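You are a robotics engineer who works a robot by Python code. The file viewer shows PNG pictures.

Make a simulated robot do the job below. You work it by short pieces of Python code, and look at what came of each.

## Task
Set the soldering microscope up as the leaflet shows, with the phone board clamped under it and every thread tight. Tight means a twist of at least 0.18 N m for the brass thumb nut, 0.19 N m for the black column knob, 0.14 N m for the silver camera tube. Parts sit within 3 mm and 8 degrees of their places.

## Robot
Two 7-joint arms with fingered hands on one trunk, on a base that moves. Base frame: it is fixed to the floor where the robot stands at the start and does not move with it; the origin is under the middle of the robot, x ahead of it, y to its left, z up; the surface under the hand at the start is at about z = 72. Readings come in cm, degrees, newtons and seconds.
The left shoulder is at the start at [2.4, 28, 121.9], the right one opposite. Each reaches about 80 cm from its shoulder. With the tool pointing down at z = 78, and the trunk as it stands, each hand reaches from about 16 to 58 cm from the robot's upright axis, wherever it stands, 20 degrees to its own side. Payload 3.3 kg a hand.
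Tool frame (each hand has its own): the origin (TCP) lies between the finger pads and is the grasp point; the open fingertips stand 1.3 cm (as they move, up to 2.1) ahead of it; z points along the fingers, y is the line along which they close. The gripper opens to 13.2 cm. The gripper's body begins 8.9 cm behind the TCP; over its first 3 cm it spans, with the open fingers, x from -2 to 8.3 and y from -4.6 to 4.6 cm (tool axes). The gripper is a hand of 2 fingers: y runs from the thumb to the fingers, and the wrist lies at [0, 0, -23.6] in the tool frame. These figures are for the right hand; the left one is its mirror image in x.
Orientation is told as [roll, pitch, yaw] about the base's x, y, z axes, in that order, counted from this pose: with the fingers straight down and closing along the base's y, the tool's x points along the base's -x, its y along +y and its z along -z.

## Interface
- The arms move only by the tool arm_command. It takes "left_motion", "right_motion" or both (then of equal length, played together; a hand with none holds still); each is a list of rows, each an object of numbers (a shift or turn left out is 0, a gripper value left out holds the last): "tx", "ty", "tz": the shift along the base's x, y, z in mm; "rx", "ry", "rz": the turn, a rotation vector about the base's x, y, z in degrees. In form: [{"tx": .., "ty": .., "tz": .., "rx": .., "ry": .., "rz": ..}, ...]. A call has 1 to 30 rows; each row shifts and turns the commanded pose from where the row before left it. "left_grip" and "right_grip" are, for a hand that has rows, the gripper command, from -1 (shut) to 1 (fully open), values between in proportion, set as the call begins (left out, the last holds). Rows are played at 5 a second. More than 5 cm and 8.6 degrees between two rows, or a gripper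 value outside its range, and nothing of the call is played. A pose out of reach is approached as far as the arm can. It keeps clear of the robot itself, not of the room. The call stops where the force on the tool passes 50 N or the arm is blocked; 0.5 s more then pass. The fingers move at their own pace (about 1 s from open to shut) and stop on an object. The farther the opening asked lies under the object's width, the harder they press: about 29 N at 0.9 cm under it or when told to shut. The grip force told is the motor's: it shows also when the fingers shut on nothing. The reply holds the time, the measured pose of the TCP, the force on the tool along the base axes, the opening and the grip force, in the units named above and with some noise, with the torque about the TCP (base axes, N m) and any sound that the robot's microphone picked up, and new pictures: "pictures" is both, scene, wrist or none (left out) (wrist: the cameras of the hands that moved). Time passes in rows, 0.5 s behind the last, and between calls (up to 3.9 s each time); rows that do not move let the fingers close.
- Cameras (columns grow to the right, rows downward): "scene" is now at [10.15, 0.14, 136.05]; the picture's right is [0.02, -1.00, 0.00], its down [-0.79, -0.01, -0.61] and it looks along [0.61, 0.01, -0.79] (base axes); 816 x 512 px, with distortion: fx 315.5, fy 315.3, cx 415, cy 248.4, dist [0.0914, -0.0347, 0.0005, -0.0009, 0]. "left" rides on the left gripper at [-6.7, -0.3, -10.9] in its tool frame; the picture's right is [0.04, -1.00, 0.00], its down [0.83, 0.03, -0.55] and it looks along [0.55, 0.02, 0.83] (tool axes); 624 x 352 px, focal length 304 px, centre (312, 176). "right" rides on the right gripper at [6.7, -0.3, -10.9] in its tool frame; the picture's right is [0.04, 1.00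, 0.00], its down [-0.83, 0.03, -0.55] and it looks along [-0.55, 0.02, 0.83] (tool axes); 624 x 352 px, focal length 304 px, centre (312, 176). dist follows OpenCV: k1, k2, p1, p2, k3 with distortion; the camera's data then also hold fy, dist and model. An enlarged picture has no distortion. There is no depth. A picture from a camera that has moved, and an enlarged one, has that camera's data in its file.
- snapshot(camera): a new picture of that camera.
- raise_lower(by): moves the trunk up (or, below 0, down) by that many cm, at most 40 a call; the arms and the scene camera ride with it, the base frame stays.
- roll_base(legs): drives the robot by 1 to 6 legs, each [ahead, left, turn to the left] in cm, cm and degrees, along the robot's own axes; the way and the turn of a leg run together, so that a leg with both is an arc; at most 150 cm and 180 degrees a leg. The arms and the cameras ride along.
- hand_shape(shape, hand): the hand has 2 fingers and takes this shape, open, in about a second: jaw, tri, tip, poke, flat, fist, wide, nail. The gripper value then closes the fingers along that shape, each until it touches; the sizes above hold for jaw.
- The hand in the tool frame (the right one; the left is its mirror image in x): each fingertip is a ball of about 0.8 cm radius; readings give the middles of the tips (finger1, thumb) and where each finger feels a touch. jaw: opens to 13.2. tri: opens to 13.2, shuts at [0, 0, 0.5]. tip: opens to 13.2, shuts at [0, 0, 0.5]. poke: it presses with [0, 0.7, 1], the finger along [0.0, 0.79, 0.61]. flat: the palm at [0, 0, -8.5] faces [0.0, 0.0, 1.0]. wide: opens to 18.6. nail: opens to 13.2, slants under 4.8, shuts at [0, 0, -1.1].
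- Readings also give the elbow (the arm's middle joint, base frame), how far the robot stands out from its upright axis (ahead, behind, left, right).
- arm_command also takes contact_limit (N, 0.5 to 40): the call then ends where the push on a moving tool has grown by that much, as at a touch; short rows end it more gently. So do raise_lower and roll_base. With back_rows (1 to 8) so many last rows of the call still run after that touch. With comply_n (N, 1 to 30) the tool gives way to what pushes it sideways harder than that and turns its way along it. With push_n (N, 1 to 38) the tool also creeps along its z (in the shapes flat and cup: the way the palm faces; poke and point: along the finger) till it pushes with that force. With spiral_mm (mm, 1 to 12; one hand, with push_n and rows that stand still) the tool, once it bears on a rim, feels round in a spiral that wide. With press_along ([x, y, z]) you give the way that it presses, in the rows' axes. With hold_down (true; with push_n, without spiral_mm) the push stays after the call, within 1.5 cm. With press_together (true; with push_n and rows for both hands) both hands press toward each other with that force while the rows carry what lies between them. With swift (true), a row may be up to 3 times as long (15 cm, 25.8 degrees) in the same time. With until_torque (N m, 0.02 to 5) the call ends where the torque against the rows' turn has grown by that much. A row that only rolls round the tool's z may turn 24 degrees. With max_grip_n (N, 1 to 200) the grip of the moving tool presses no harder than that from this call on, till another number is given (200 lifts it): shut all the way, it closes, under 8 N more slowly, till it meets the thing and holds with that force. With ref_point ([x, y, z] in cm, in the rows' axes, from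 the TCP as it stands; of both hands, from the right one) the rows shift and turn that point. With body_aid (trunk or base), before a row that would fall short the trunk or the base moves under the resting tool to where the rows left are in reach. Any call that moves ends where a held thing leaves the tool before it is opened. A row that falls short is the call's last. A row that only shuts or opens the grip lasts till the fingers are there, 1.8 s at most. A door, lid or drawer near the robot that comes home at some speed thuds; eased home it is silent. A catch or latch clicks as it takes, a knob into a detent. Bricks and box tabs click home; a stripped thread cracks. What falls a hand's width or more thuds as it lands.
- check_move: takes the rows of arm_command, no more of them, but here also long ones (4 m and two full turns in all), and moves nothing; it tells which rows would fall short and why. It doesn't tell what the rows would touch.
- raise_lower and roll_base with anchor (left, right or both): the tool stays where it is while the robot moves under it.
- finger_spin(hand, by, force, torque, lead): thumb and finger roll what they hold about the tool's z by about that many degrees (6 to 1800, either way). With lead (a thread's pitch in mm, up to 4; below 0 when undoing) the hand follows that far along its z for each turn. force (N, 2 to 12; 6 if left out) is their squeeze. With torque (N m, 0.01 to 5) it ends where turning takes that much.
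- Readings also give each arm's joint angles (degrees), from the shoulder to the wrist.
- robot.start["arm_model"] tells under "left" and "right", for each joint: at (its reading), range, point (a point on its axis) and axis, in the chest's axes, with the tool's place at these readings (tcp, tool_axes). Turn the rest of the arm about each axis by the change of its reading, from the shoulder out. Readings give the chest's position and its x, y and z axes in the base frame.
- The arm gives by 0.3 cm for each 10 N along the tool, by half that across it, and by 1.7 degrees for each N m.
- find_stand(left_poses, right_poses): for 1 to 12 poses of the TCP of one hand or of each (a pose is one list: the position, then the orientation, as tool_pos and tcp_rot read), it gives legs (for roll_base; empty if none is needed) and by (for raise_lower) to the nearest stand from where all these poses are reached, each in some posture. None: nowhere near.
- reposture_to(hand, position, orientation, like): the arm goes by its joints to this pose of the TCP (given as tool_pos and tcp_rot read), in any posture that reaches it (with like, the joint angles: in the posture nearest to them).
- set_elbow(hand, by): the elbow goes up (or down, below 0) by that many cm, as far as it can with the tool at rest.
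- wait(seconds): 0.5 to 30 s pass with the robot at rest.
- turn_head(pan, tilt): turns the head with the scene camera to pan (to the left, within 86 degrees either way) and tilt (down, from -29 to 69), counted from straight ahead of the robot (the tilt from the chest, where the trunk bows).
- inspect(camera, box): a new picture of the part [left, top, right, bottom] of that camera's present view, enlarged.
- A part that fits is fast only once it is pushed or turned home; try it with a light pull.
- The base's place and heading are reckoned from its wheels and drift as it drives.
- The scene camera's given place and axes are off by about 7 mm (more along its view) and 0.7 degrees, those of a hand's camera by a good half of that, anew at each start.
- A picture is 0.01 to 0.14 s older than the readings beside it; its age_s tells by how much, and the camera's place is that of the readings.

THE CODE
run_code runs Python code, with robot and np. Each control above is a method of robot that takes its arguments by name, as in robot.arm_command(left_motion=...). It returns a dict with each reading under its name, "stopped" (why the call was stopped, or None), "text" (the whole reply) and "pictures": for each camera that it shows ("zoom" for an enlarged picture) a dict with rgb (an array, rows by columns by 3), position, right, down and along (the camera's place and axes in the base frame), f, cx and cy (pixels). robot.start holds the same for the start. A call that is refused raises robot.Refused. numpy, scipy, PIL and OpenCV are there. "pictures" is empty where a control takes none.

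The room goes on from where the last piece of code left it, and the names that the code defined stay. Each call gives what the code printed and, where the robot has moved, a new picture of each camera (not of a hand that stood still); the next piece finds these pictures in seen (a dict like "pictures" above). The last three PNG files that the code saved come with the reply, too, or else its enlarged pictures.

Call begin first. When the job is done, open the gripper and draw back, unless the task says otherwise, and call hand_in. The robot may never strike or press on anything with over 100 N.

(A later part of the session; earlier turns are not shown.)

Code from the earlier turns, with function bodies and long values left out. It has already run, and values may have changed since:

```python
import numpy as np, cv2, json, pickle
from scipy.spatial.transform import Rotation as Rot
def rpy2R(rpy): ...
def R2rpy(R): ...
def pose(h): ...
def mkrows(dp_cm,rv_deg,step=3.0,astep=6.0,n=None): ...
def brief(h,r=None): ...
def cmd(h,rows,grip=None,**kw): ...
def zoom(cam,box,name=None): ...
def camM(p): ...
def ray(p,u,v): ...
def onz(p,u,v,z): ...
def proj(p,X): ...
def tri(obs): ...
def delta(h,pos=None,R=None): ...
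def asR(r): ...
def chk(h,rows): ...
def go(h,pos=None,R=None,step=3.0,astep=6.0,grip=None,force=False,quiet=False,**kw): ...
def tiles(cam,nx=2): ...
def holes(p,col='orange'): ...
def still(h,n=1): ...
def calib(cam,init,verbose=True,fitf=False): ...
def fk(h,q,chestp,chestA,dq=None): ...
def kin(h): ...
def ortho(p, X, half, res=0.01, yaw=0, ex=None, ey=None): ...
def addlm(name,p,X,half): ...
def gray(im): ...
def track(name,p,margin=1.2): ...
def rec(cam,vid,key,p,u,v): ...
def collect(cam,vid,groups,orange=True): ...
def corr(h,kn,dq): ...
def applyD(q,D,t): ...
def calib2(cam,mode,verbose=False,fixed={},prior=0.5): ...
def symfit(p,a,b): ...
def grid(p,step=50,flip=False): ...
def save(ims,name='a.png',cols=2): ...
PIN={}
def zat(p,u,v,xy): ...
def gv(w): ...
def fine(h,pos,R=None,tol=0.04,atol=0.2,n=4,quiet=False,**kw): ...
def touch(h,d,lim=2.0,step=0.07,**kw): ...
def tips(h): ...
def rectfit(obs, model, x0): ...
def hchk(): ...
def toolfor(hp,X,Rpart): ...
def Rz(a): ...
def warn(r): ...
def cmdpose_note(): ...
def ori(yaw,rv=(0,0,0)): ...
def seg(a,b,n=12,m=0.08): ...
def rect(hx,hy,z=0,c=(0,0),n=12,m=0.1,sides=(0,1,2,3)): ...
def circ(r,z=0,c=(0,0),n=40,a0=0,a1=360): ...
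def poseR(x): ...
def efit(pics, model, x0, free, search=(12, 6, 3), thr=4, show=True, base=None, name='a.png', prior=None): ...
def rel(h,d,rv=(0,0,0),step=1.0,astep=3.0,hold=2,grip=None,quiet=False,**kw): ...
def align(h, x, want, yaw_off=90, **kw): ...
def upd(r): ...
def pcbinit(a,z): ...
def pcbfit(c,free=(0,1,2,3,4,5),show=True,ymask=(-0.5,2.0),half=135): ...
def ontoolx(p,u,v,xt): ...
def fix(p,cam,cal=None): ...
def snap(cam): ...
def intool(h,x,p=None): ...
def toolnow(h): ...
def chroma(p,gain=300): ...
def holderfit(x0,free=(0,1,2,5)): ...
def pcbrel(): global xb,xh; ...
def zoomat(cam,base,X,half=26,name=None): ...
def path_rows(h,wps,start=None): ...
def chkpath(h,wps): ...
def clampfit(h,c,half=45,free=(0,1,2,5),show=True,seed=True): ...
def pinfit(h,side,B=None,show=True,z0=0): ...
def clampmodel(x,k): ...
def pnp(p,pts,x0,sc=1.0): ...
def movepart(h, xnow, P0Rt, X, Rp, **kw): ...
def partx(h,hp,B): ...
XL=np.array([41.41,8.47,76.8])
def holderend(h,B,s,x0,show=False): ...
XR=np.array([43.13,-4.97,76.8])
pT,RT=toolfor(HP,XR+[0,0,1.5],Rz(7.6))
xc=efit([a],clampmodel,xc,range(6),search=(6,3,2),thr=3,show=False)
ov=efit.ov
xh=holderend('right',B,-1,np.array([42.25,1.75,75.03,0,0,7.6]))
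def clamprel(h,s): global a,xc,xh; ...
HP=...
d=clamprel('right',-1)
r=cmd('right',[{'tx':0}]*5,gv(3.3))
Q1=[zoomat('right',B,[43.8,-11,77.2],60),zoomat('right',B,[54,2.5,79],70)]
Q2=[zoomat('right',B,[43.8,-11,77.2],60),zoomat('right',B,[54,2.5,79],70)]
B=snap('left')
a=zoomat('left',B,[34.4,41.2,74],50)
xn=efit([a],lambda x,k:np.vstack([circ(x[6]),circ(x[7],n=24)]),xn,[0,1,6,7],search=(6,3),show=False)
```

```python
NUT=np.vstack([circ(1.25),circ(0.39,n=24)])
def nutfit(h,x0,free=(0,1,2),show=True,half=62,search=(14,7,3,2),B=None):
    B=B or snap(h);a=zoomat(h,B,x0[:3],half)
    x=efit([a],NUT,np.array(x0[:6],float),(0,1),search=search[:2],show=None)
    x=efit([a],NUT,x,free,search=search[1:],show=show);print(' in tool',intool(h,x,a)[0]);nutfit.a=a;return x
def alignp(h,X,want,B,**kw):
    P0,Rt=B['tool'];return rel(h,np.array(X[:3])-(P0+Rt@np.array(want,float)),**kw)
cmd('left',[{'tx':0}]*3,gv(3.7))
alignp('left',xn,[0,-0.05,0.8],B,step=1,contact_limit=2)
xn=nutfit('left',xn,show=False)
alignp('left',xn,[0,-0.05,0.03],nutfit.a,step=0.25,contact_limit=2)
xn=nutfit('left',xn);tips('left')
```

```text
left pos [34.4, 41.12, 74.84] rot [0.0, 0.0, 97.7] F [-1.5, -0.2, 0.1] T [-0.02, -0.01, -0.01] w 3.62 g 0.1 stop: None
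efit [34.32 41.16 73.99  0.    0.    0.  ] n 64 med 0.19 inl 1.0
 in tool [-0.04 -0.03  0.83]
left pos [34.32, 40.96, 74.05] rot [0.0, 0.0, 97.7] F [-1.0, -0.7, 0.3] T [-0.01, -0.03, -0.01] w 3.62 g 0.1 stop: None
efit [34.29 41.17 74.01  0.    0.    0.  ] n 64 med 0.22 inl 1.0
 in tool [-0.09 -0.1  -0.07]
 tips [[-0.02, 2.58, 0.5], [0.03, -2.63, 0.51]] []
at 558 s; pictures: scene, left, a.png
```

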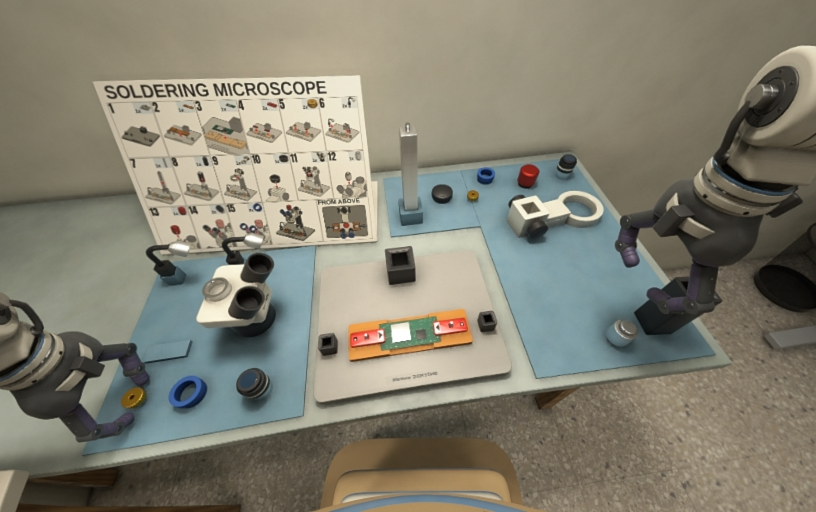

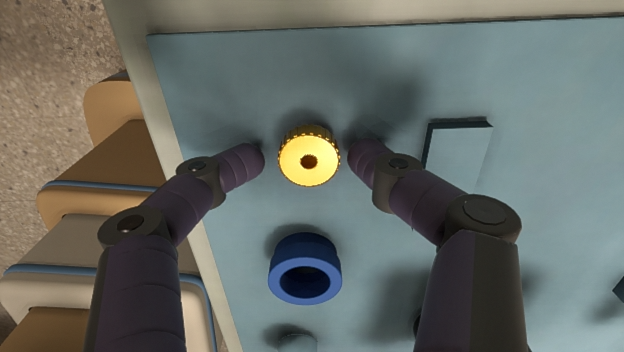

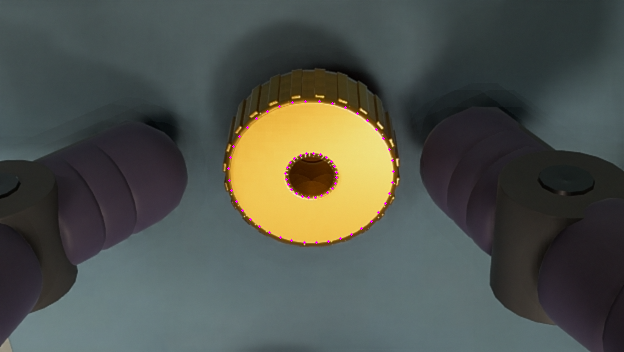

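```python
rel('left',[0.09,0.08,0.05],quiet=True)
r=cmd('left',[{'tx':0}]*10,-1,max_grip_n=7.5);warn(r);brief('left');tips('left')
r=cmd('left',[{'tx':0}]*3,-1,max_grip_n=12);tips('left')
rel('left',[0,0,1.5],step=0.4);tips('left')
xn=nutfit('left',xn+np.array([0,0,1.5,0,0,0]),free=range(5))
```

```text
left pos [34.44, 40.93, 74.05] rot [0.0, 0.0, 97.7] F [0.7, 0.2, 0.2] T [0.01, 0.0, 0.02] w 2.31 g 7.3 stop: None
 tips [[-0.01, 2.01, 0.47], [-0.07, -1.66, 0.31]] [('left_touch', [[-0.01, 1.46, 0.46], [0.13, -1.12, 0.43]])]
 tips [[0.0, 1.92, 0.41], [-0.07, -1.66, 0.31]] [('left_touch', [[0.01, 1.42, 0.4], [-0.03, -1.12, 0.35]])]
left pos [34.5, 41.11, 75.52] rot [0.0, 0.1, 97.7] F [-0.2, -0.1, -0.5] T [-0.02, 0.0, 0.02] w 2.27 g 11.4 stop: None
 tips [[0.0, 1.92, 0.41], [-0.07, -1.66, 0.31]] [('left_touch', [[0.01, 1.4, 0.44], [-0.06, -1.11, 0.49]])]
efit [34.19 41.3  75.62 -0.95 -1.31  0.  ] n 57 med 0.24 inl 1.0
 in tool [-0.08  0.18 -0.11]
at 564 s; pictures: scene, left, a.png
```

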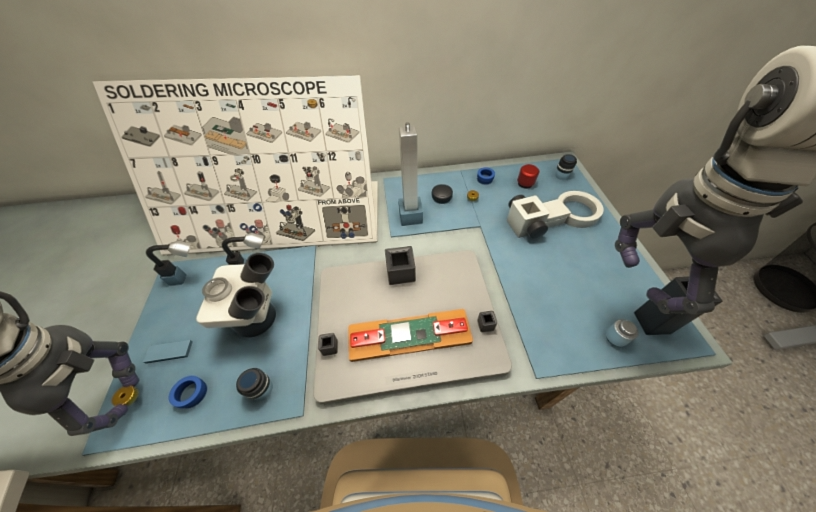

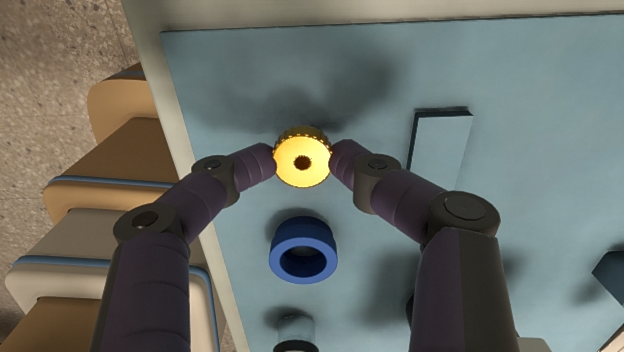

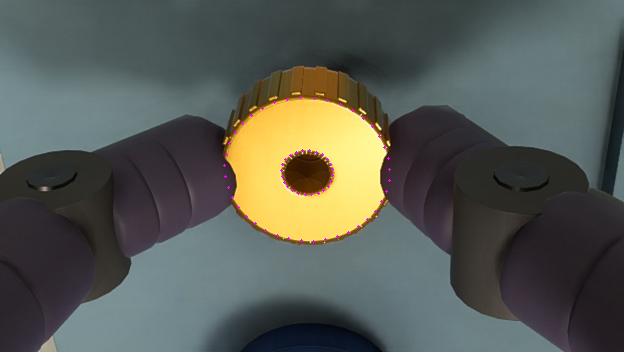

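```python
HP=intool('left',xn,nutfit.a);HP=(HP[0],rpy2R([0,0,97.7]).T)
for wp in([35,41,82],[37,38,90],[37,25,90],[38,12,89],[41.5,7,82]):
    r=go('left',wp,ori(97.7),step=2,quiet=True)
    if r['stopped']: break
pT,RT=toolfor(HP,XL+Rz(7.7)@np.array([0,-1.3,2.2]),np.eye(3))
go('left',pT,RT,step=1.2);still('left',3)
B=snap('left');xn=nutfit('left',partx('left',HP,B),B=B,free=range(5),show=False);ov=efit.ov
b=zoomat('left',B,(PIN['Lt']+PIN['Ls'])/2,40);save([ov[0],b])
```

```text
left pos [41.95, 7.29, 78.9] rot [0.1, -0.1, 97.7] F [-0.3, -0.5, -0.4] T [-0.02, -0.01, 0.01] w 2.31 g 12.4 stop: None
efit [ 41.7    7.12  78.67 -11.01  -5.14   0.11] n 55 med 0.65 inl 0.82
 in tool [0.18 0.16 0.31]
at 574 s; pictures: scene, left, a.png
```

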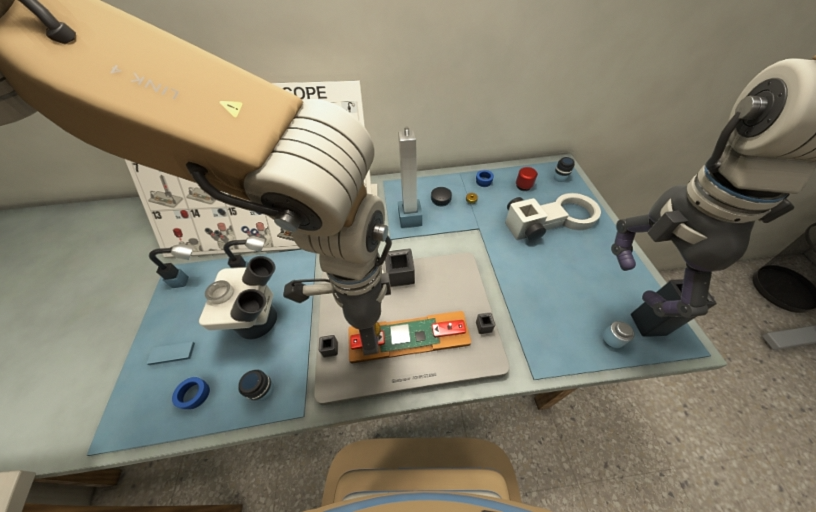

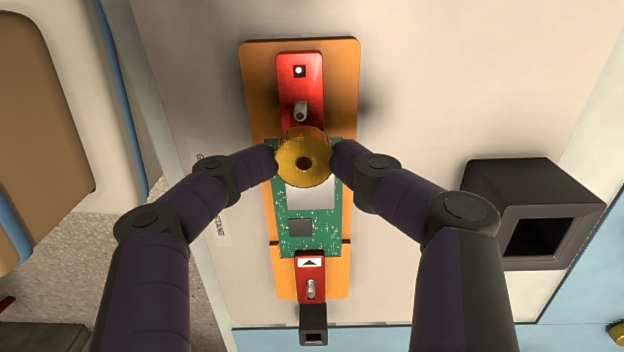

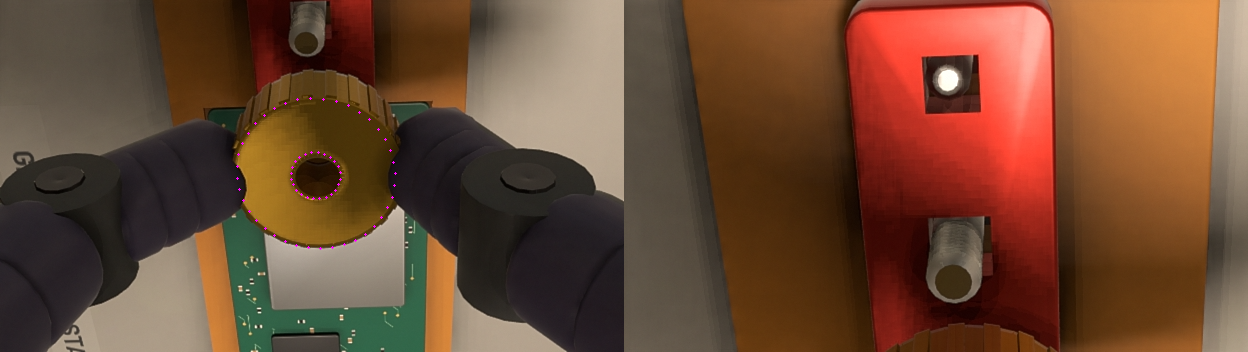

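```python
def facing(x,p):
    d=poseR(x).T@(p['position']-x[:3]);return np.degrees(np.arctan2(d[1],d[0]))
def nutfit(h,x0,free=(0,1,2),show=True,half=62,B=None,wide=True):
    B=B or snap(h);a=zoomat(h,B,x0[:3],half);x=np.array(x0[:6],float);f=facing(x,a)
    M=np.vstack([circ(1.31,-0.97,a0=f-55,a1=f+55,n=22),circ(1.29,-0.05,a0=f+180-55,a1=f+180+55,n=22),circ(0.37,-0.02,n=24)])
    if wide: x=efit([a],M,x,(0,1),search=(14,7),show=None)
    x=efit([a],M,x,free,search=(6,3,2),show=show,thr=3,prior={2:0.05});print(' in tool',intool(h,x,a)[0]);nutfit.a=a;return x
xn=nutfit('left',partx('left',HP,B),B=B,free=range(5));
st=onz(b,954-624,281,76.8);sp=onz(b,948-624,80,75.62);print(st,sp,np.linalg.norm((st-sp)[:2]))
```

```text
efit [41.69  7.5  79.33 -2.42 -2.02  0.11] n 68 med 0.31 inl 0.93
 in tool [-0.19  0.13 -0.35]
[41.4   8.56 76.8 ] [41.15 10.34 75.62] 1.8027910511127336
at 574 s; pictures: a.png
```

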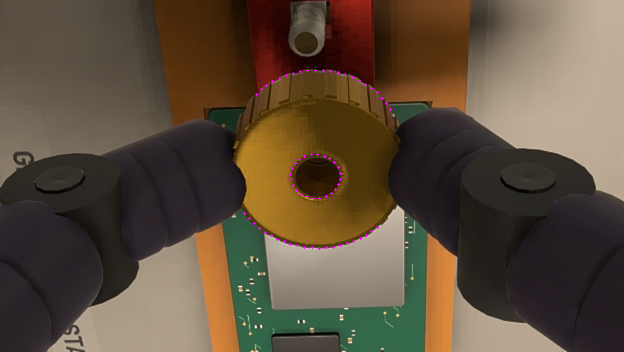

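```python
a=nutfit.a;x0=np.r_[partx('left',(np.array([-0.08,0.17,-0.08]),HP[1]),B),1.31,1.29,0.37];f=facing(x0,a)
Mf=lambda x,k:np.vstack([circ(x[6],-0.97,a0=f-55,a1=f+55,n=22),circ(x[6]-0.02,-0.05,a0=f+180-55,a1=f+180+55,n=22),circ(x[8],-0.02,n=24)])
x=efit([a],Mf,x0,[0,1,3,4,6,8],search=(6,3,2),thr=3,show=False);print(intool('left',x,a)[0])
RN,RH=x[6],x[8]
def nutfit(h,x0,free=(0,1,2),show=True,half=62,B=None,wide=True):
    B=B or snap(h);a=zoomat(h,B,x0[:3],half);x=np.array(x0[:6],float);f=facing(x,a)
    M=np.vstack([circ(RN,-0.97,a0=f-55,a1=f+55,n=22),circ(RN-0.02,-0.05,a0=f+180-55,a1=f+180+55,n=22),circ(RH,-0.02,n=24)])
    if wide: x=efit([a],M,x,(0,1),search=(14,7),show=None)
    x=efit([a],M,x,free,search=(6,3,2),show=show,thr=3,prior={2:0.02});print(' in tool',intool(h,x,a)[0]);nutfit.a=a;return x
xn=x[:6];bot=xn[:3]+poseR(xn)@np.array([0,0,-1.5]);print('bottom',bot)
r,HP=movepart('left',xn,a['tool'],st+[0,0,1.8],Rz(xn[5]),step=0.4,astep=1.5,contact_limit=2)
B=snap('left');xn=nutfit('left',partx('left',HP,B),B=B,free=(0,1,3,4),show=False,wide=False);ov=efit.ov
b=zoomat('left',B,PIN['Ls'],30);save([ov[0],b]);print(proj(b,sp))
```

```text
efit [41.69  7.33 79.06 -1.69 -2.2   0.11  1.35  1.29  0.37] n 68 med 0.29 inl 0.91
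[-0.03  0.15 -0.08]
bottom [41.75  7.29 77.56]
left pos [41.73, 8.38, 78.49] rot [2.2, -2.0, 97.6] F [-0.4, 0.0, -1.1] T [0.0, -0.01, 0.0] w 2.31 g 12.3 stop: None
efit [41.3   8.38 78.51  4.02 -4.28  0.07] n 67 med 0.67 inl 0.93
 in tool [-0.01  0.16 -0.08]
[[329.22 178.47]]
at 576 s; pictures: scene, left, a.png
```

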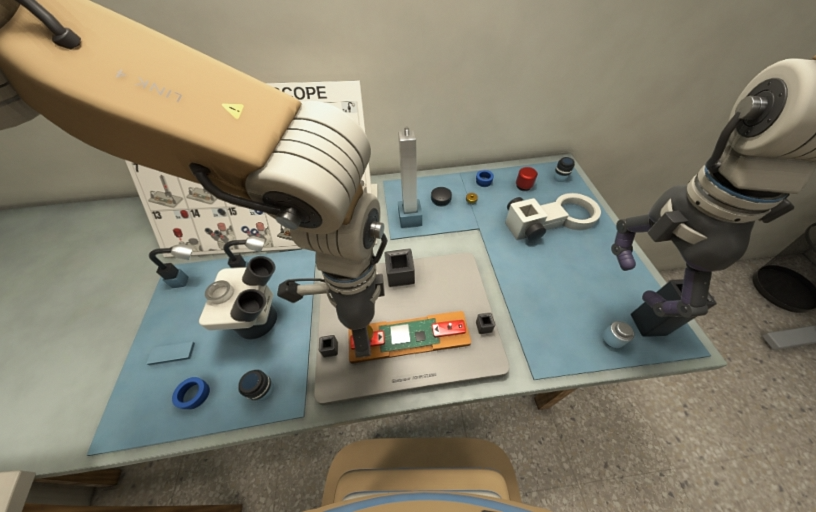

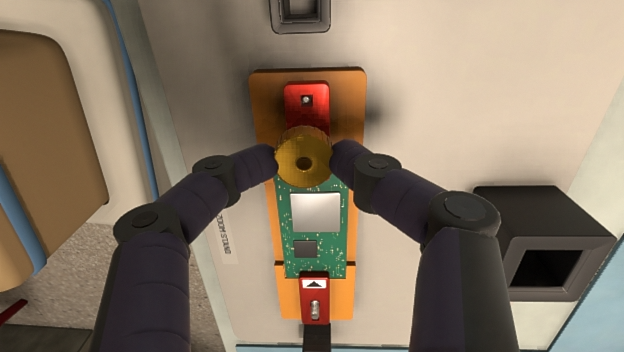

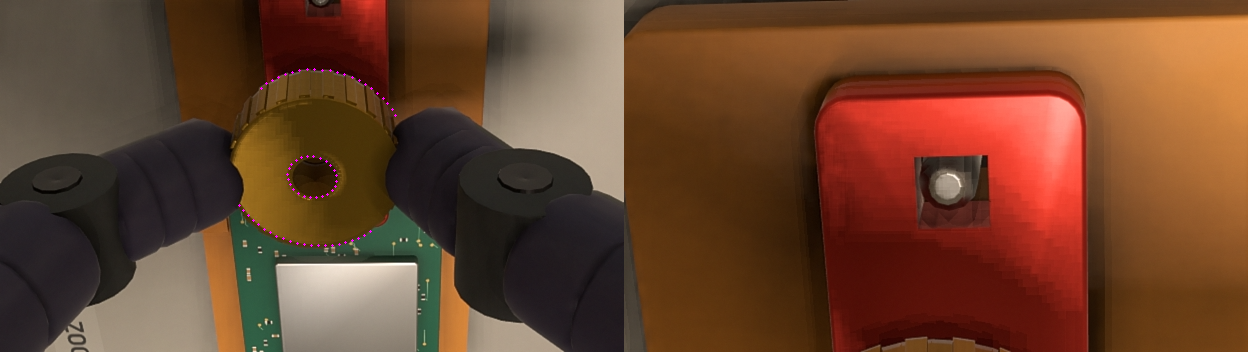

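```python
HP=(np.array([-0.04,0.16,-0.08]),rpy2R([0,0,97.7]).T)
def shortpin(h,B,side):
    c=PIN[side+'s']+np.array([0.1,0,0]);b=zoomat(h,B,c,30)
    g=cv2.GaussianBlur(b['rgb'].astype(np.float32).min(2),(0,0),5);u0,v0=proj(b,c)[0].astype(int)
    w=g[max(0,v0-60):v0+60,u0-60:u0+60];j,i=np.unravel_index(np.argmax(w),w.shape);u,v=u0-60+i,max(0,v0-60)+j
    X=onz(b,u,v,75.62);x=efit([b],circ(0.125,n=20),np.r_[X,0,0,0],[0,1],search=(6,3),show=None);shortpin.ov=efit.ov[0]
    return x[:3]+Rz(7.6)@np.array([0,-1.8 if side=='L' else 1.8,0])
def nutrel(h,side):
    B=snap(h);T=shortpin(h,B,side);x=partx(h,HP,B);bot=x[:3]+poseR(x)@np.array([0,0,-1.5]);print('stud',T,'nut bottom',bot,'tilt',x[3:5]);return T-bot
P0,Rt=B['tool'];rv=Rot.from_matrix(rpy2R([0,0,97.7])@Rt.T).as_rotvec(degrees=True)
rel('left',[0,0,0.1],rv,astep=1.5)
d=nutrel('left','L')
for i in range(2):
    if np.linalg.norm(d[:2])>0.06: rel('left',[d[0],d[1],0],quiet=True);d=nutrel('left','L')
r=touch('left',[0,0,-1.2],lim=2,step=0.06);tips('left');d=nutrel('left','L')
B=snap('left');save([zoomat('left',B,partx('left',HP,B)[:3],62),shortpin.ov])
```

```text
left pos [41.54, 8.34, 78.65] rot [-0.2, -0.2, 97.7] F [-0.5, -0.3, 0.0] T [-0.01, 0.03, -0.02] w 2.31 g 11.8 stop: None
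stud [41.45  8.64 75.62] nut bottom [41.38  8.56 77.06] tilt [ 0.18 -0.16]
stud [41.52  8.4  75.62] nut bottom [41.51  8.42 77.29] tilt [ 0.17 -0.09]
left pos [41.6, 8.4, 77.45] rot [-0.2, -0.1, 97.7] F [-0.2, -2.6, 0.2] T [-0.01, -0.01, 0.0] w 2.28 g 11.6 stop: stopped in row 19 (left hand): the force on the tool changed by as much as was asked; the commanded pose now lies on the row's line, as far along as the tool got
 tips [[0.0, 1.92, 0.41], [-0.07, -1.66, 0.31]] [('left_touch', [[0.1, 1.42, 0.4], [-0.08, -1.2, 0.41]])]
stud [41.35  8.44 75.62] nut bottom [41.28  8.42 75.94] tilt [ 0.16 -0.03]
at 582 s; pictures: scene, left, a.png
```

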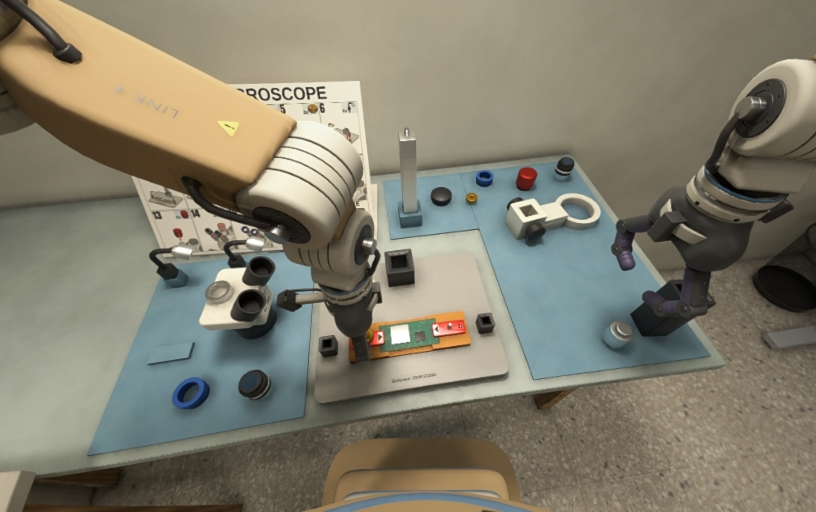

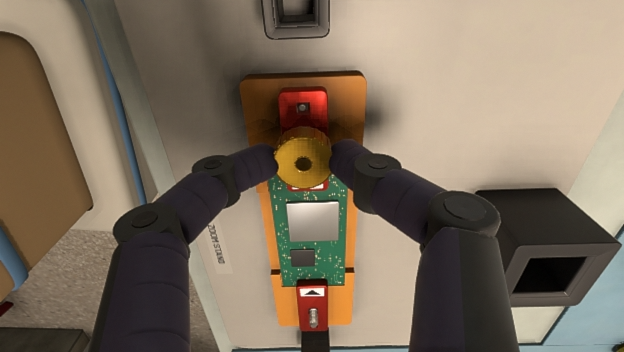

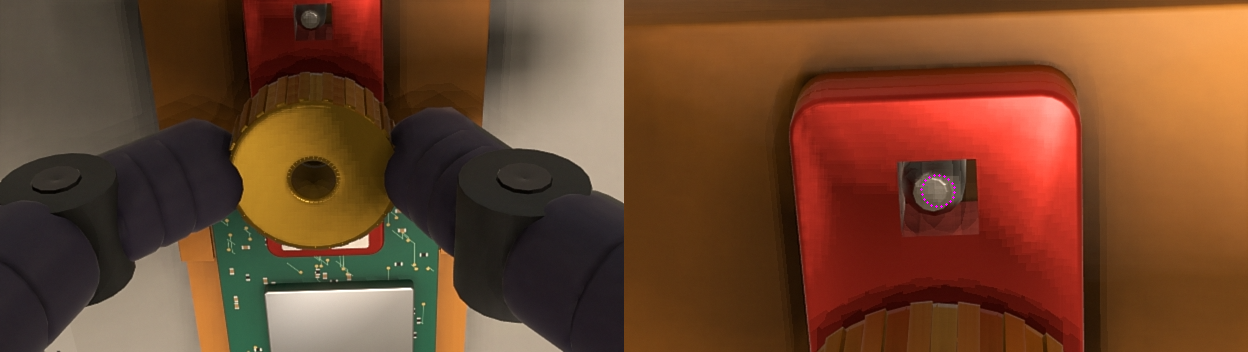

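```python
rel('left',[0.02,-0.09,0],hold=3)
r=cmd('left',[{'tx':0}]*6,push_n=3);warn(r);brief('left');d=nutrel('left','L')
r=upd(robot.finger_spin(hand='left',by=180,force=6,torque=0.08,lead=1.0));print(r['text'])
B=snap('left');save([zoomat('left',B,[41.35,8.45,77.3],62)])
```

```text
left pos [41.65, 8.35, 77.48] rot [-0.1, -0.2, 97.7] F [-1.8, 0.3, -2.0] T [0.01, 0.0, 0.0] w 2.25 g 12.2 stop: None
left pos [41.65, 8.35, 77.4] rot [-0.2, -0.1, 97.7] F [0.1, 0.0, 3.6] T [-0.01, 0.0, 0.04] w 2.25 g 12.6 stop: None
stud [41.34  8.5  75.62] nut bottom [41.32  8.38 75.89] tilt [ 0.17 -0.02]
time_s: 592.7
left_tool_pos: [41.26, 8.49, 77.23]
left_tcp_rot: [0.1, 0.2, -82.3]
left_contact_force: [0.3, 0.3, 0.5]
left_mean force: [0.03, 0.22, 1.22]
left_ft_torque: [0.0, -0.02, -0.02]
left_gripper_width: 3.07
left_grasp_force: 0.0
left_shape: tip
left_fingertips: [[-0.02, 2.31, 0.52], [0.01, -2.46, 0.48]]
left_joint angles: [113.1, -1.7, -124.0, 110.7, -51.6, 7.3, -153.5]
left_elbow: [40.92, 24.97, 119.79]
right_tool_pos: [43.95, -28.24, 87.66]
right_tcp_rot: [0.0, 0.0, 97.8]
right_contact_force: [0.2, 0.1, -0.2]
right_mean force: [0.14, 0.07, 0.06]
right_ft_torque: [0.0, 0.01, 0.0]
right_gripper_width: 2.95
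right_grasp_force: 0.1
right_shape: nail
right_fingertips: [[-0.02, 2.46, -1.02], [-0.02, -2.46, -0.98]]
right_joint angles: [125.8, 41.6, -117.4, 123.9, -72.7, 17.0, -18.6]
right_elbow: [33.68, -45.24, 123.0]
trunk travel left (down, up): [-40.0, 36.1]
robot x, y, heading: [10.19, -0.08, -0.0]
stands out: [41.4, 29.3, 34.1, 52.7]
chest position: [11.47, -0.1, 111.47]
chest axes: [[0.9984, 0.0003, -0.0571], [-0.0002, 1.0, 0.0012], [0.0571, -0.0012, 0.9984]]
head pan, tilt: [-0.1, 52.1]
fingers rolled: 180.0
strokes: 2
at 593 s; pictures: scene, left, a.png
```

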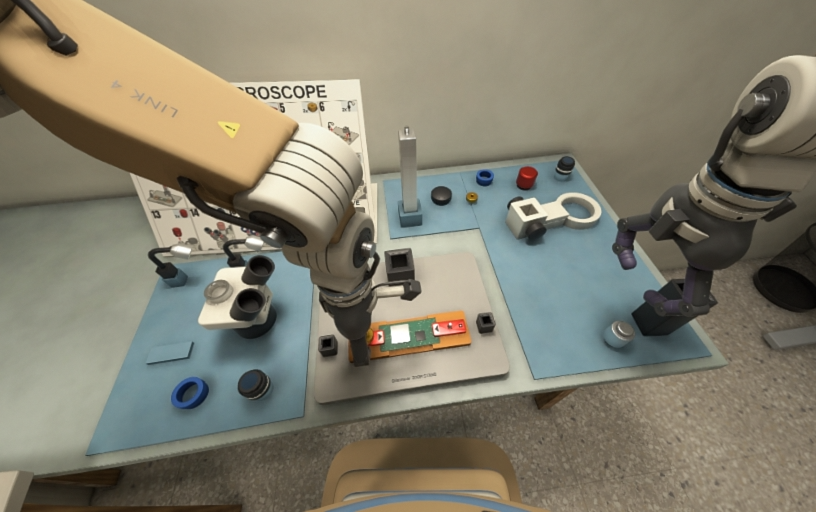

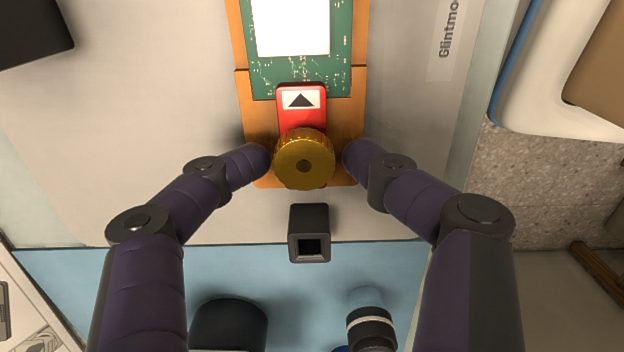

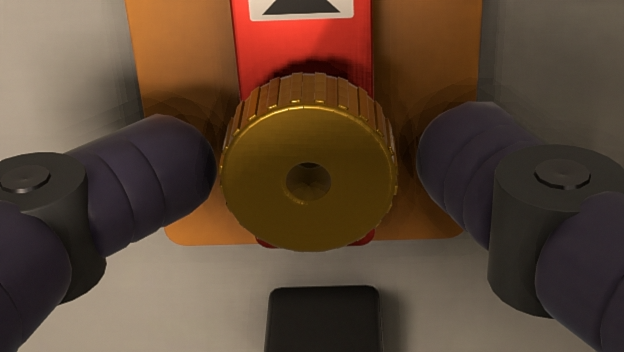

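```python
def show(r,h):
    brief(h)
    for l in r['text'].split('\n'):
        if not any(l.startswith(w) for w in('left_','right_','trunk','robot x','stands','chest','head','time_s')): print('  |',l)
r=upd(robot.finger_spin(hand='left',by=540,force=8,torque=0.08,lead=1.0));show(r,'left')
B=snap('left');xn=nutfit('left',[41.35,8.45,77.3,0,0,0],B=B,free=(0,1,2))
```

```text
left pos [41.45, 8.46, 77.05] rot [-0.2, 0.6, -82.6] F [-0.2, -0.7, 0.0] T [0.02, -0.02, -0.01] w 2.98 g 0.0 stop: None
  | fingers rolled: 540.0
  | strokes: 4
efit [41.42  8.41 77.33  0.    0.    0.  ] n 68 med 1.03 inl 0.63
 in tool [ 0.07  0.06 -0.38]
at 630 s; pictures: scene, a.png
```

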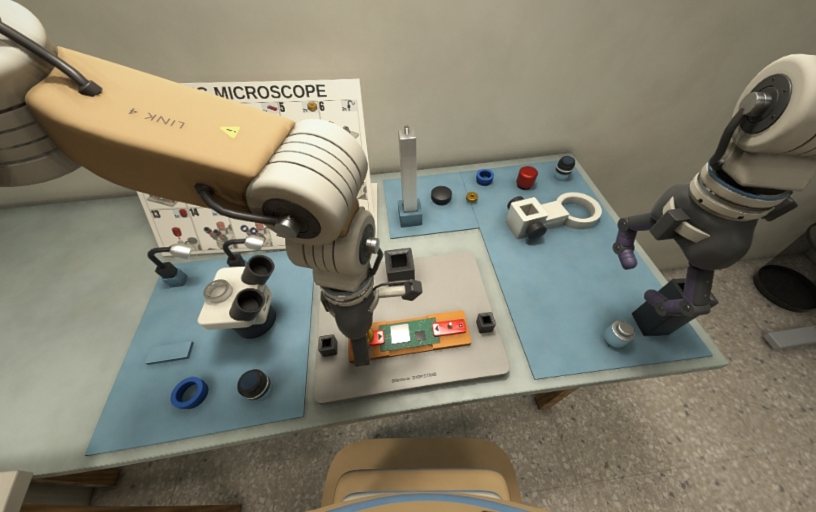

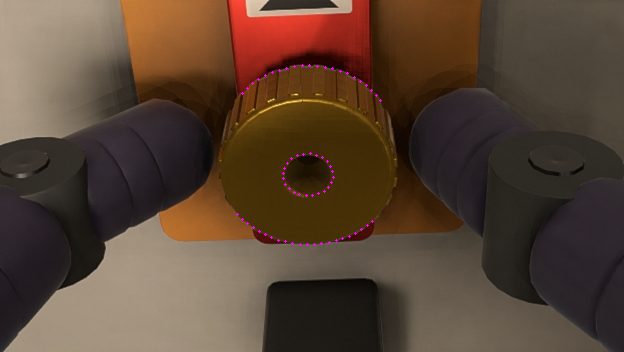

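```python
def sideori(h,az,t):
    # camera looks along azimuth az (deg from +x), tool tilted by t toward it
    yaw=az if h=='right' else az+180
    return Rot.from_rotvec(np.radians(t)*np.array([np.sin(np.radians(az)),-np.cos(np.radians(az)),0])).as_matrix()@rpy2R([0,0,yaw])
Ro=sideori('right',76,50);print(Ro[:,2])
ok=chkpath('right',[([36,-20,84],ori(76)),([35.5,-15,80],Ro),([35.5,-15,76.5],Ro)])
if ok:
    go('right',[36,-20,84],ori(76),grip=gv(9),quiet=True);go('right',[35.5,-15,80],Ro,quiet=True);go('right',[35.5,-15,76.5],Ro,step=1,contact_limit=3);still('right',2)
    B=snap('right');o1=zoomat('right',B,[41.35,8.45,76.3],16);save([o1['rgb'][::-1,::-1]])
```

```text
[ 0.19  0.74 -0.64]
right hand would fall short: row 3, 4, 5 (row 3: joint 3, 4 at its end (1 is at the shoulder); short by 1.8 cm and 14.0 degrees; another posture of the arm reaches the last pose; with body_aid the robot looks for a place from which the rows are in reach)
at 630 s; pictures: scene
```

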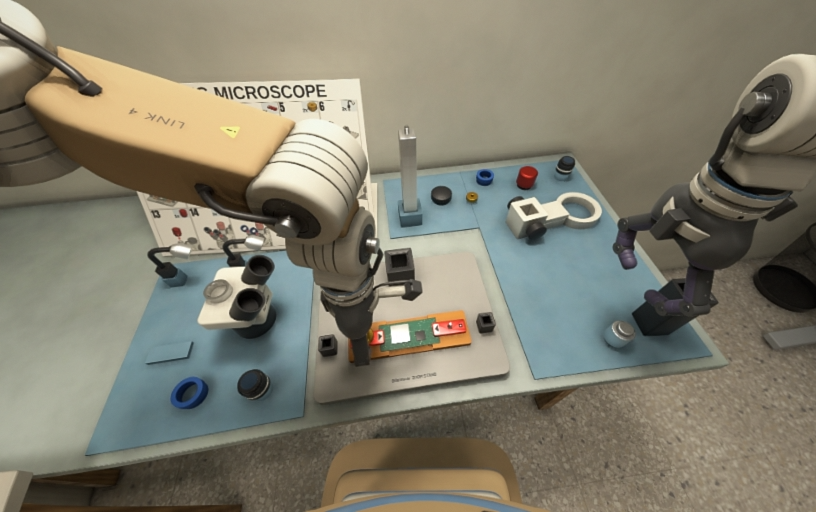

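```python
Ro=sideori('right',108,48)
ok=chkpath('right',[([50,-20,85],ori(108)),([50,-18,81],Ro),([50,-18,76.8],Ro)])
if ok:
    go('right',[50,-20,85],ori(108),grip=gv(9),quiet=True);go('right',[50,-18,81],Ro,quiet=True);go('right',[50,-18,76.8],Ro,step=1,contact_limit=3);still('right',2)
    B=snap('right');o1=zoomat('right',B,[41.35,8.45,76.3],16);save([o1['rgb'][::-1,::-1]])
```

```text
every row is in reach
right pos [49.88, -18.06, 76.67] rot [-0.4, -47.9, 108.9] F [0.5, -0.7, 0.7] T [0.0, 0.02, 0.01] w 8.9 g 0.2 stop: None
at 638 s; pictures: scene, right, a.png
```

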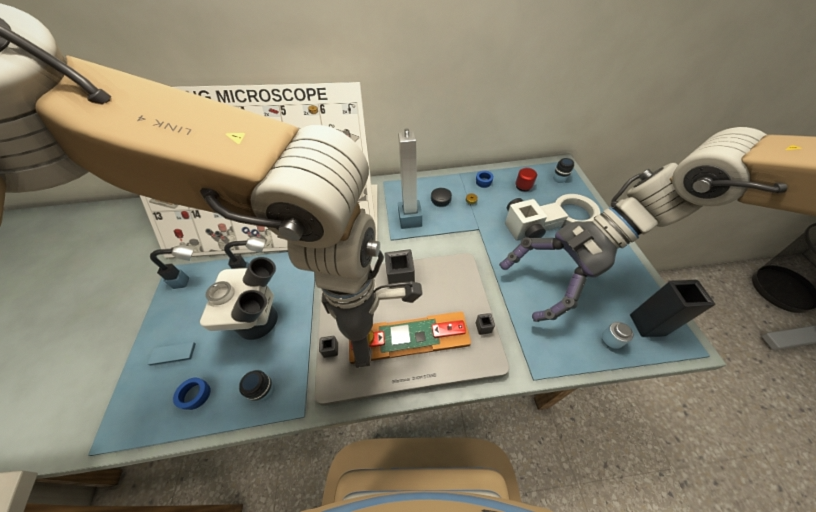

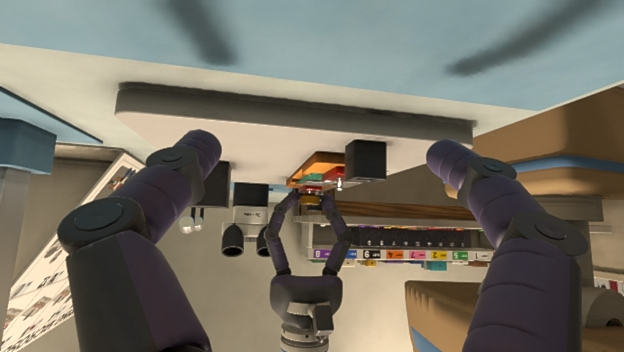

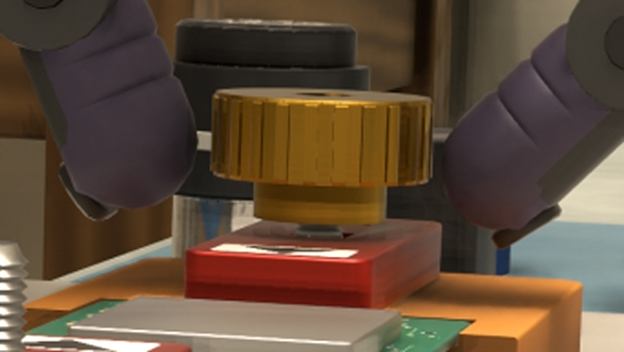

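```python
r=upd(robot.finger_spin(hand='left',by=360,force=8,torque=0.08,lead=0.5));show(r,'left')
B=snap('right');o2=zoomat('right',B,[41.35,8.45,76.3],16);save([o1['rgb'][::-1,::-1],o2['rgb'][::-1,::-1]])
```

```text
left pos [41.39, 8.43, 76.82] rot [0.7, -0.2, 57.2] F [-0.9, -0.2, -0.6] T [0.0, 0.0, -0.02] w 3.17 g 0.1 stop: the twist at the wrist rose to the torque asked for
  | fingers rolled: 266.0
  | strokes: 4
  | stopped: the twist at the wrist rose to the torque asked for
at 672 s; pictures: scene, left, a.png
```

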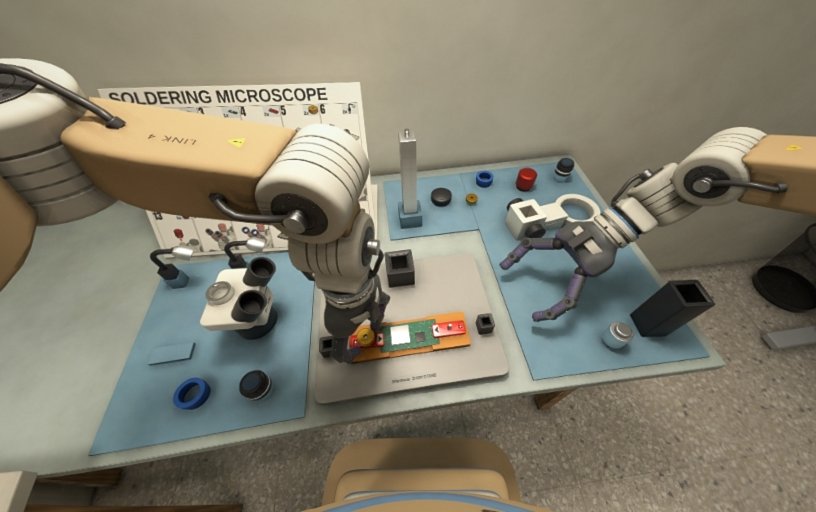

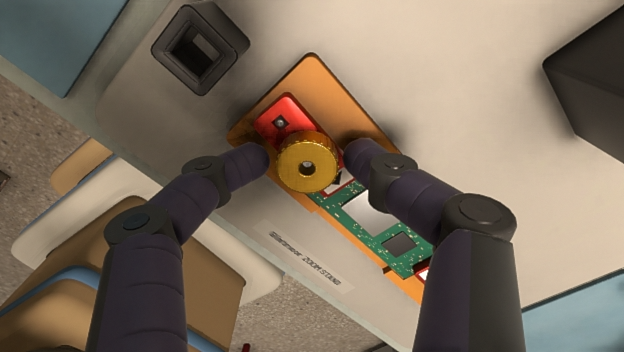

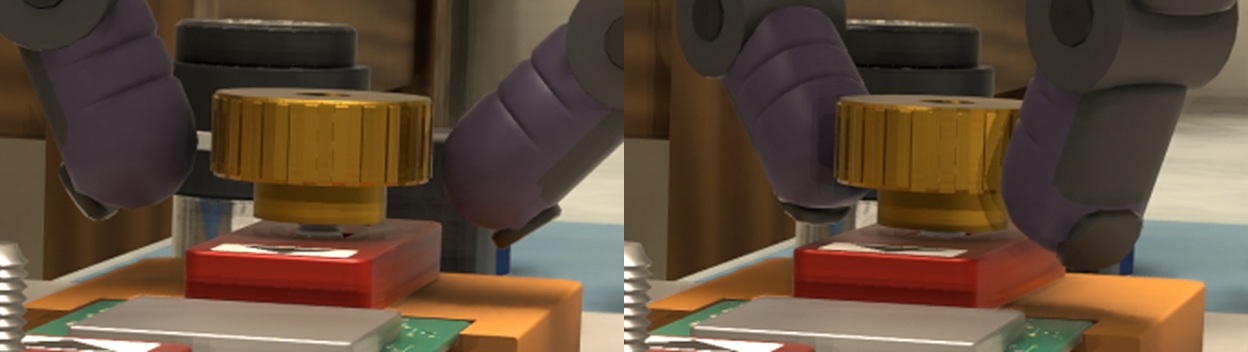

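```python
def ft(h,n=4):
    T=[];F=[]
    for i in range(n):
        r=cmd(h,[{'tx':0}]);T.append(r[h+'_ft_torque']);F.append(r[h+'_contact_force'])
    return np.mean(F,0),np.mean(T,0)
rel('left',[0,0,0.65],step=0.2,grip=gv(3.4),quiet=True)
go('left',None,ori(143),quiet=True);still('left',2)
B=snap('left');xn=nutfit('left',[41.38,8.45,77.28,0,0,0],B=B,free=(0,1),show=False)
alignp('left',xn,[0,0.0,0.1],B)
B=snap('left');xn=nutfit('left',xn,B=B,free=(0,1),show=False);ov=efit.ov
B=snap('right');o2=zoomat('right',B,[41.35,8.45,76.3],16);save([ov[0],o2['rgb'][::-1,::-1]])
```

```text
efit [41.49  8.46 77.28  0.    0.    0.  ] n 69 med 0.64 inl 0.78
 in tool [0.1  0.03 0.42]
left pos [41.51, 8.28, 77.28] rot [-0.3, -0.3, 142.7] F [0.2, 0.0, -0.9] T [0.01, -0.01, 0.01] w 3.32 g 0.1 stop: None
efit [41.48  8.3  77.28  0.    0.    0.  ] n 66 med 0.62 inl 0.85
 in tool [ 0.01 -0.03  0.06]
at 678 s; pictures: scene, left, a.png
```

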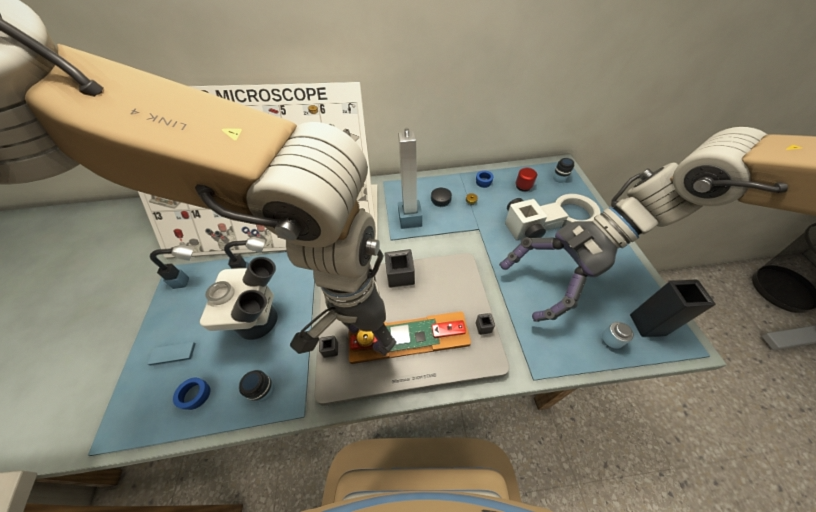

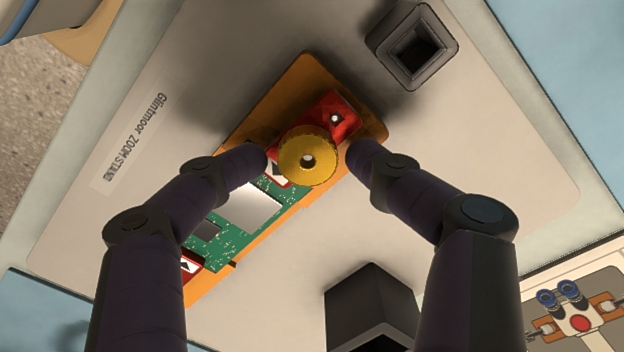

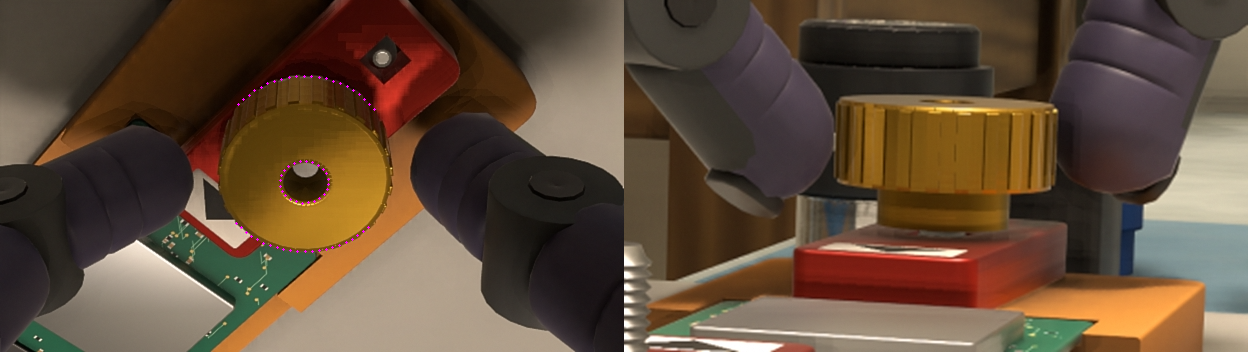

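```python
r=cmd('left',[{'tx':0}]*6,-1,max_grip_n=20);brief('left');tips('left')
F0,T0=ft('left');print(F0,T0)
r=cmd('left',[{'rz':-6}]*30,until_torque=0.1);show(r,'left');print(ft('left'))
B=snap('right');o2=zoomat('right',B,[41.35,8.45,76.3],16);save([o2['rgb'][::-1,::-1]])
```

```text
left pos [41.53, 8.31, 77.23] rot [-0.2, -0.3, 142.8] F [0.4, 1.1, 0.2] T [0.0, -0.01, 0.01] w 2.04 g 20.2 stop: None
 tips [[-0.08, 1.7, 0.47], [0.0, -1.74, 0.33]] [('left_touch', [[0.01, 1.18, 0.5], [0.03, -1.26, 0.36]])]
[ 0.6   1.62 -0.33] [-0.02 -0.01  0.03]
left pos [41.35, 8.44, 77.03] rot [-0.4, 0.1, -37.1] F [-2.5, 0.7, -0.1] T [0.04, -0.02, 0.05] w 2.05 g 20.0 stop: None
  | left joints allow a turn about the tool's z of: [70.0, -290.0]
(array([-2.3 ,  0.73,  0.2 ]), array([ 0.01, -0.  ,  0.01]))
at 689 s; pictures: scene, left, a.png
```

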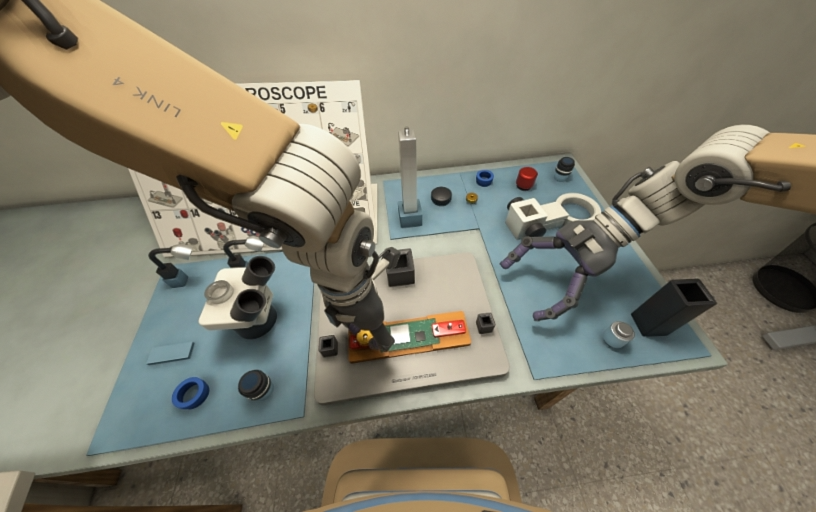

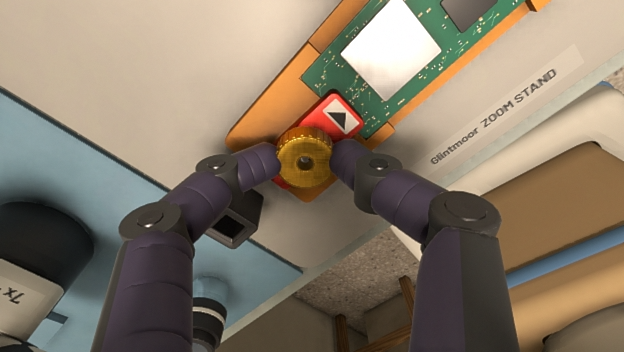

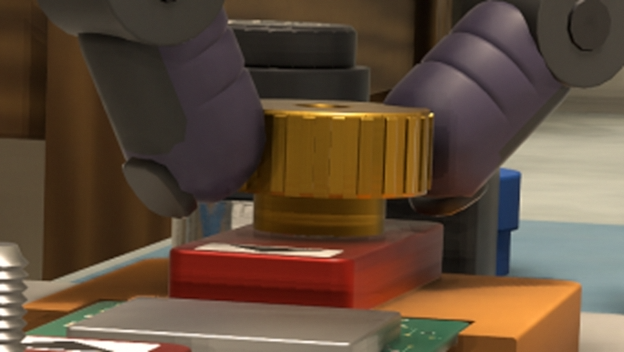

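```python
def regrip(h,back,wopen,X,ztool,grip=20,fit=None):
    cmd(h,[{'tx':0}]*4,gv(wopen))
    n=int(np.ceil(abs(back)/15));r=cmd(h,[{'rz':back/n}]*n+[{'tx':0}]*2);warn(r)
    B=snap(h);x=fit(h,np.r_[X,0,0,0],B=B,free=(0,1),show=None) if fit else np.r_[X,0,0,0]
    P0,Rt=B['tool'];d=x[:3]-(P0+Rt@np.array([0,0,ztool]))
    if np.linalg.norm(d)>0.08: rel(h,d,quiet=True)
    r=cmd(h,[{'tx':0}]*6,-1,max_grip_n=grip);brief(h);return x
x=regrip('left',180,3.4,[41.42,8.4,77.2],0.1,25,nutfit)
r=cmd('left',[{'rz':-4}]*30,until_torque=0.1);show(r,'left');print(ft('left'))
B=snap('right');o2=zoomat('right',B,[41.35,8.45,76.3],16);save([o2['rgb'][::-1,::-1]])
```

```text
in tool [-0.14  0.03 -0.06]
left pos [41.55, 8.5, 77.3] rot [-0.2, -0.1, 143.0] F [0.2, 2.3, -0.1] T [0.02, -0.01, 0.02] w 2.18 g 25.2 stop: None
left pos [41.57, 8.47, 77.28] rot [-0.2, 0.0, 23.2] F [2.8, 2.2, -0.6] T [0.04, 0.04, 0.0] w 2.18 g 24.9 stop: None
  | left joints allow a turn about the tool's z of: [130.0, -230.0]
(array([ 2.35,  2.53, -0.28]), array([0.05, 0.01, 0.04]))
at 703 s; pictures: scene, left, a.png
```

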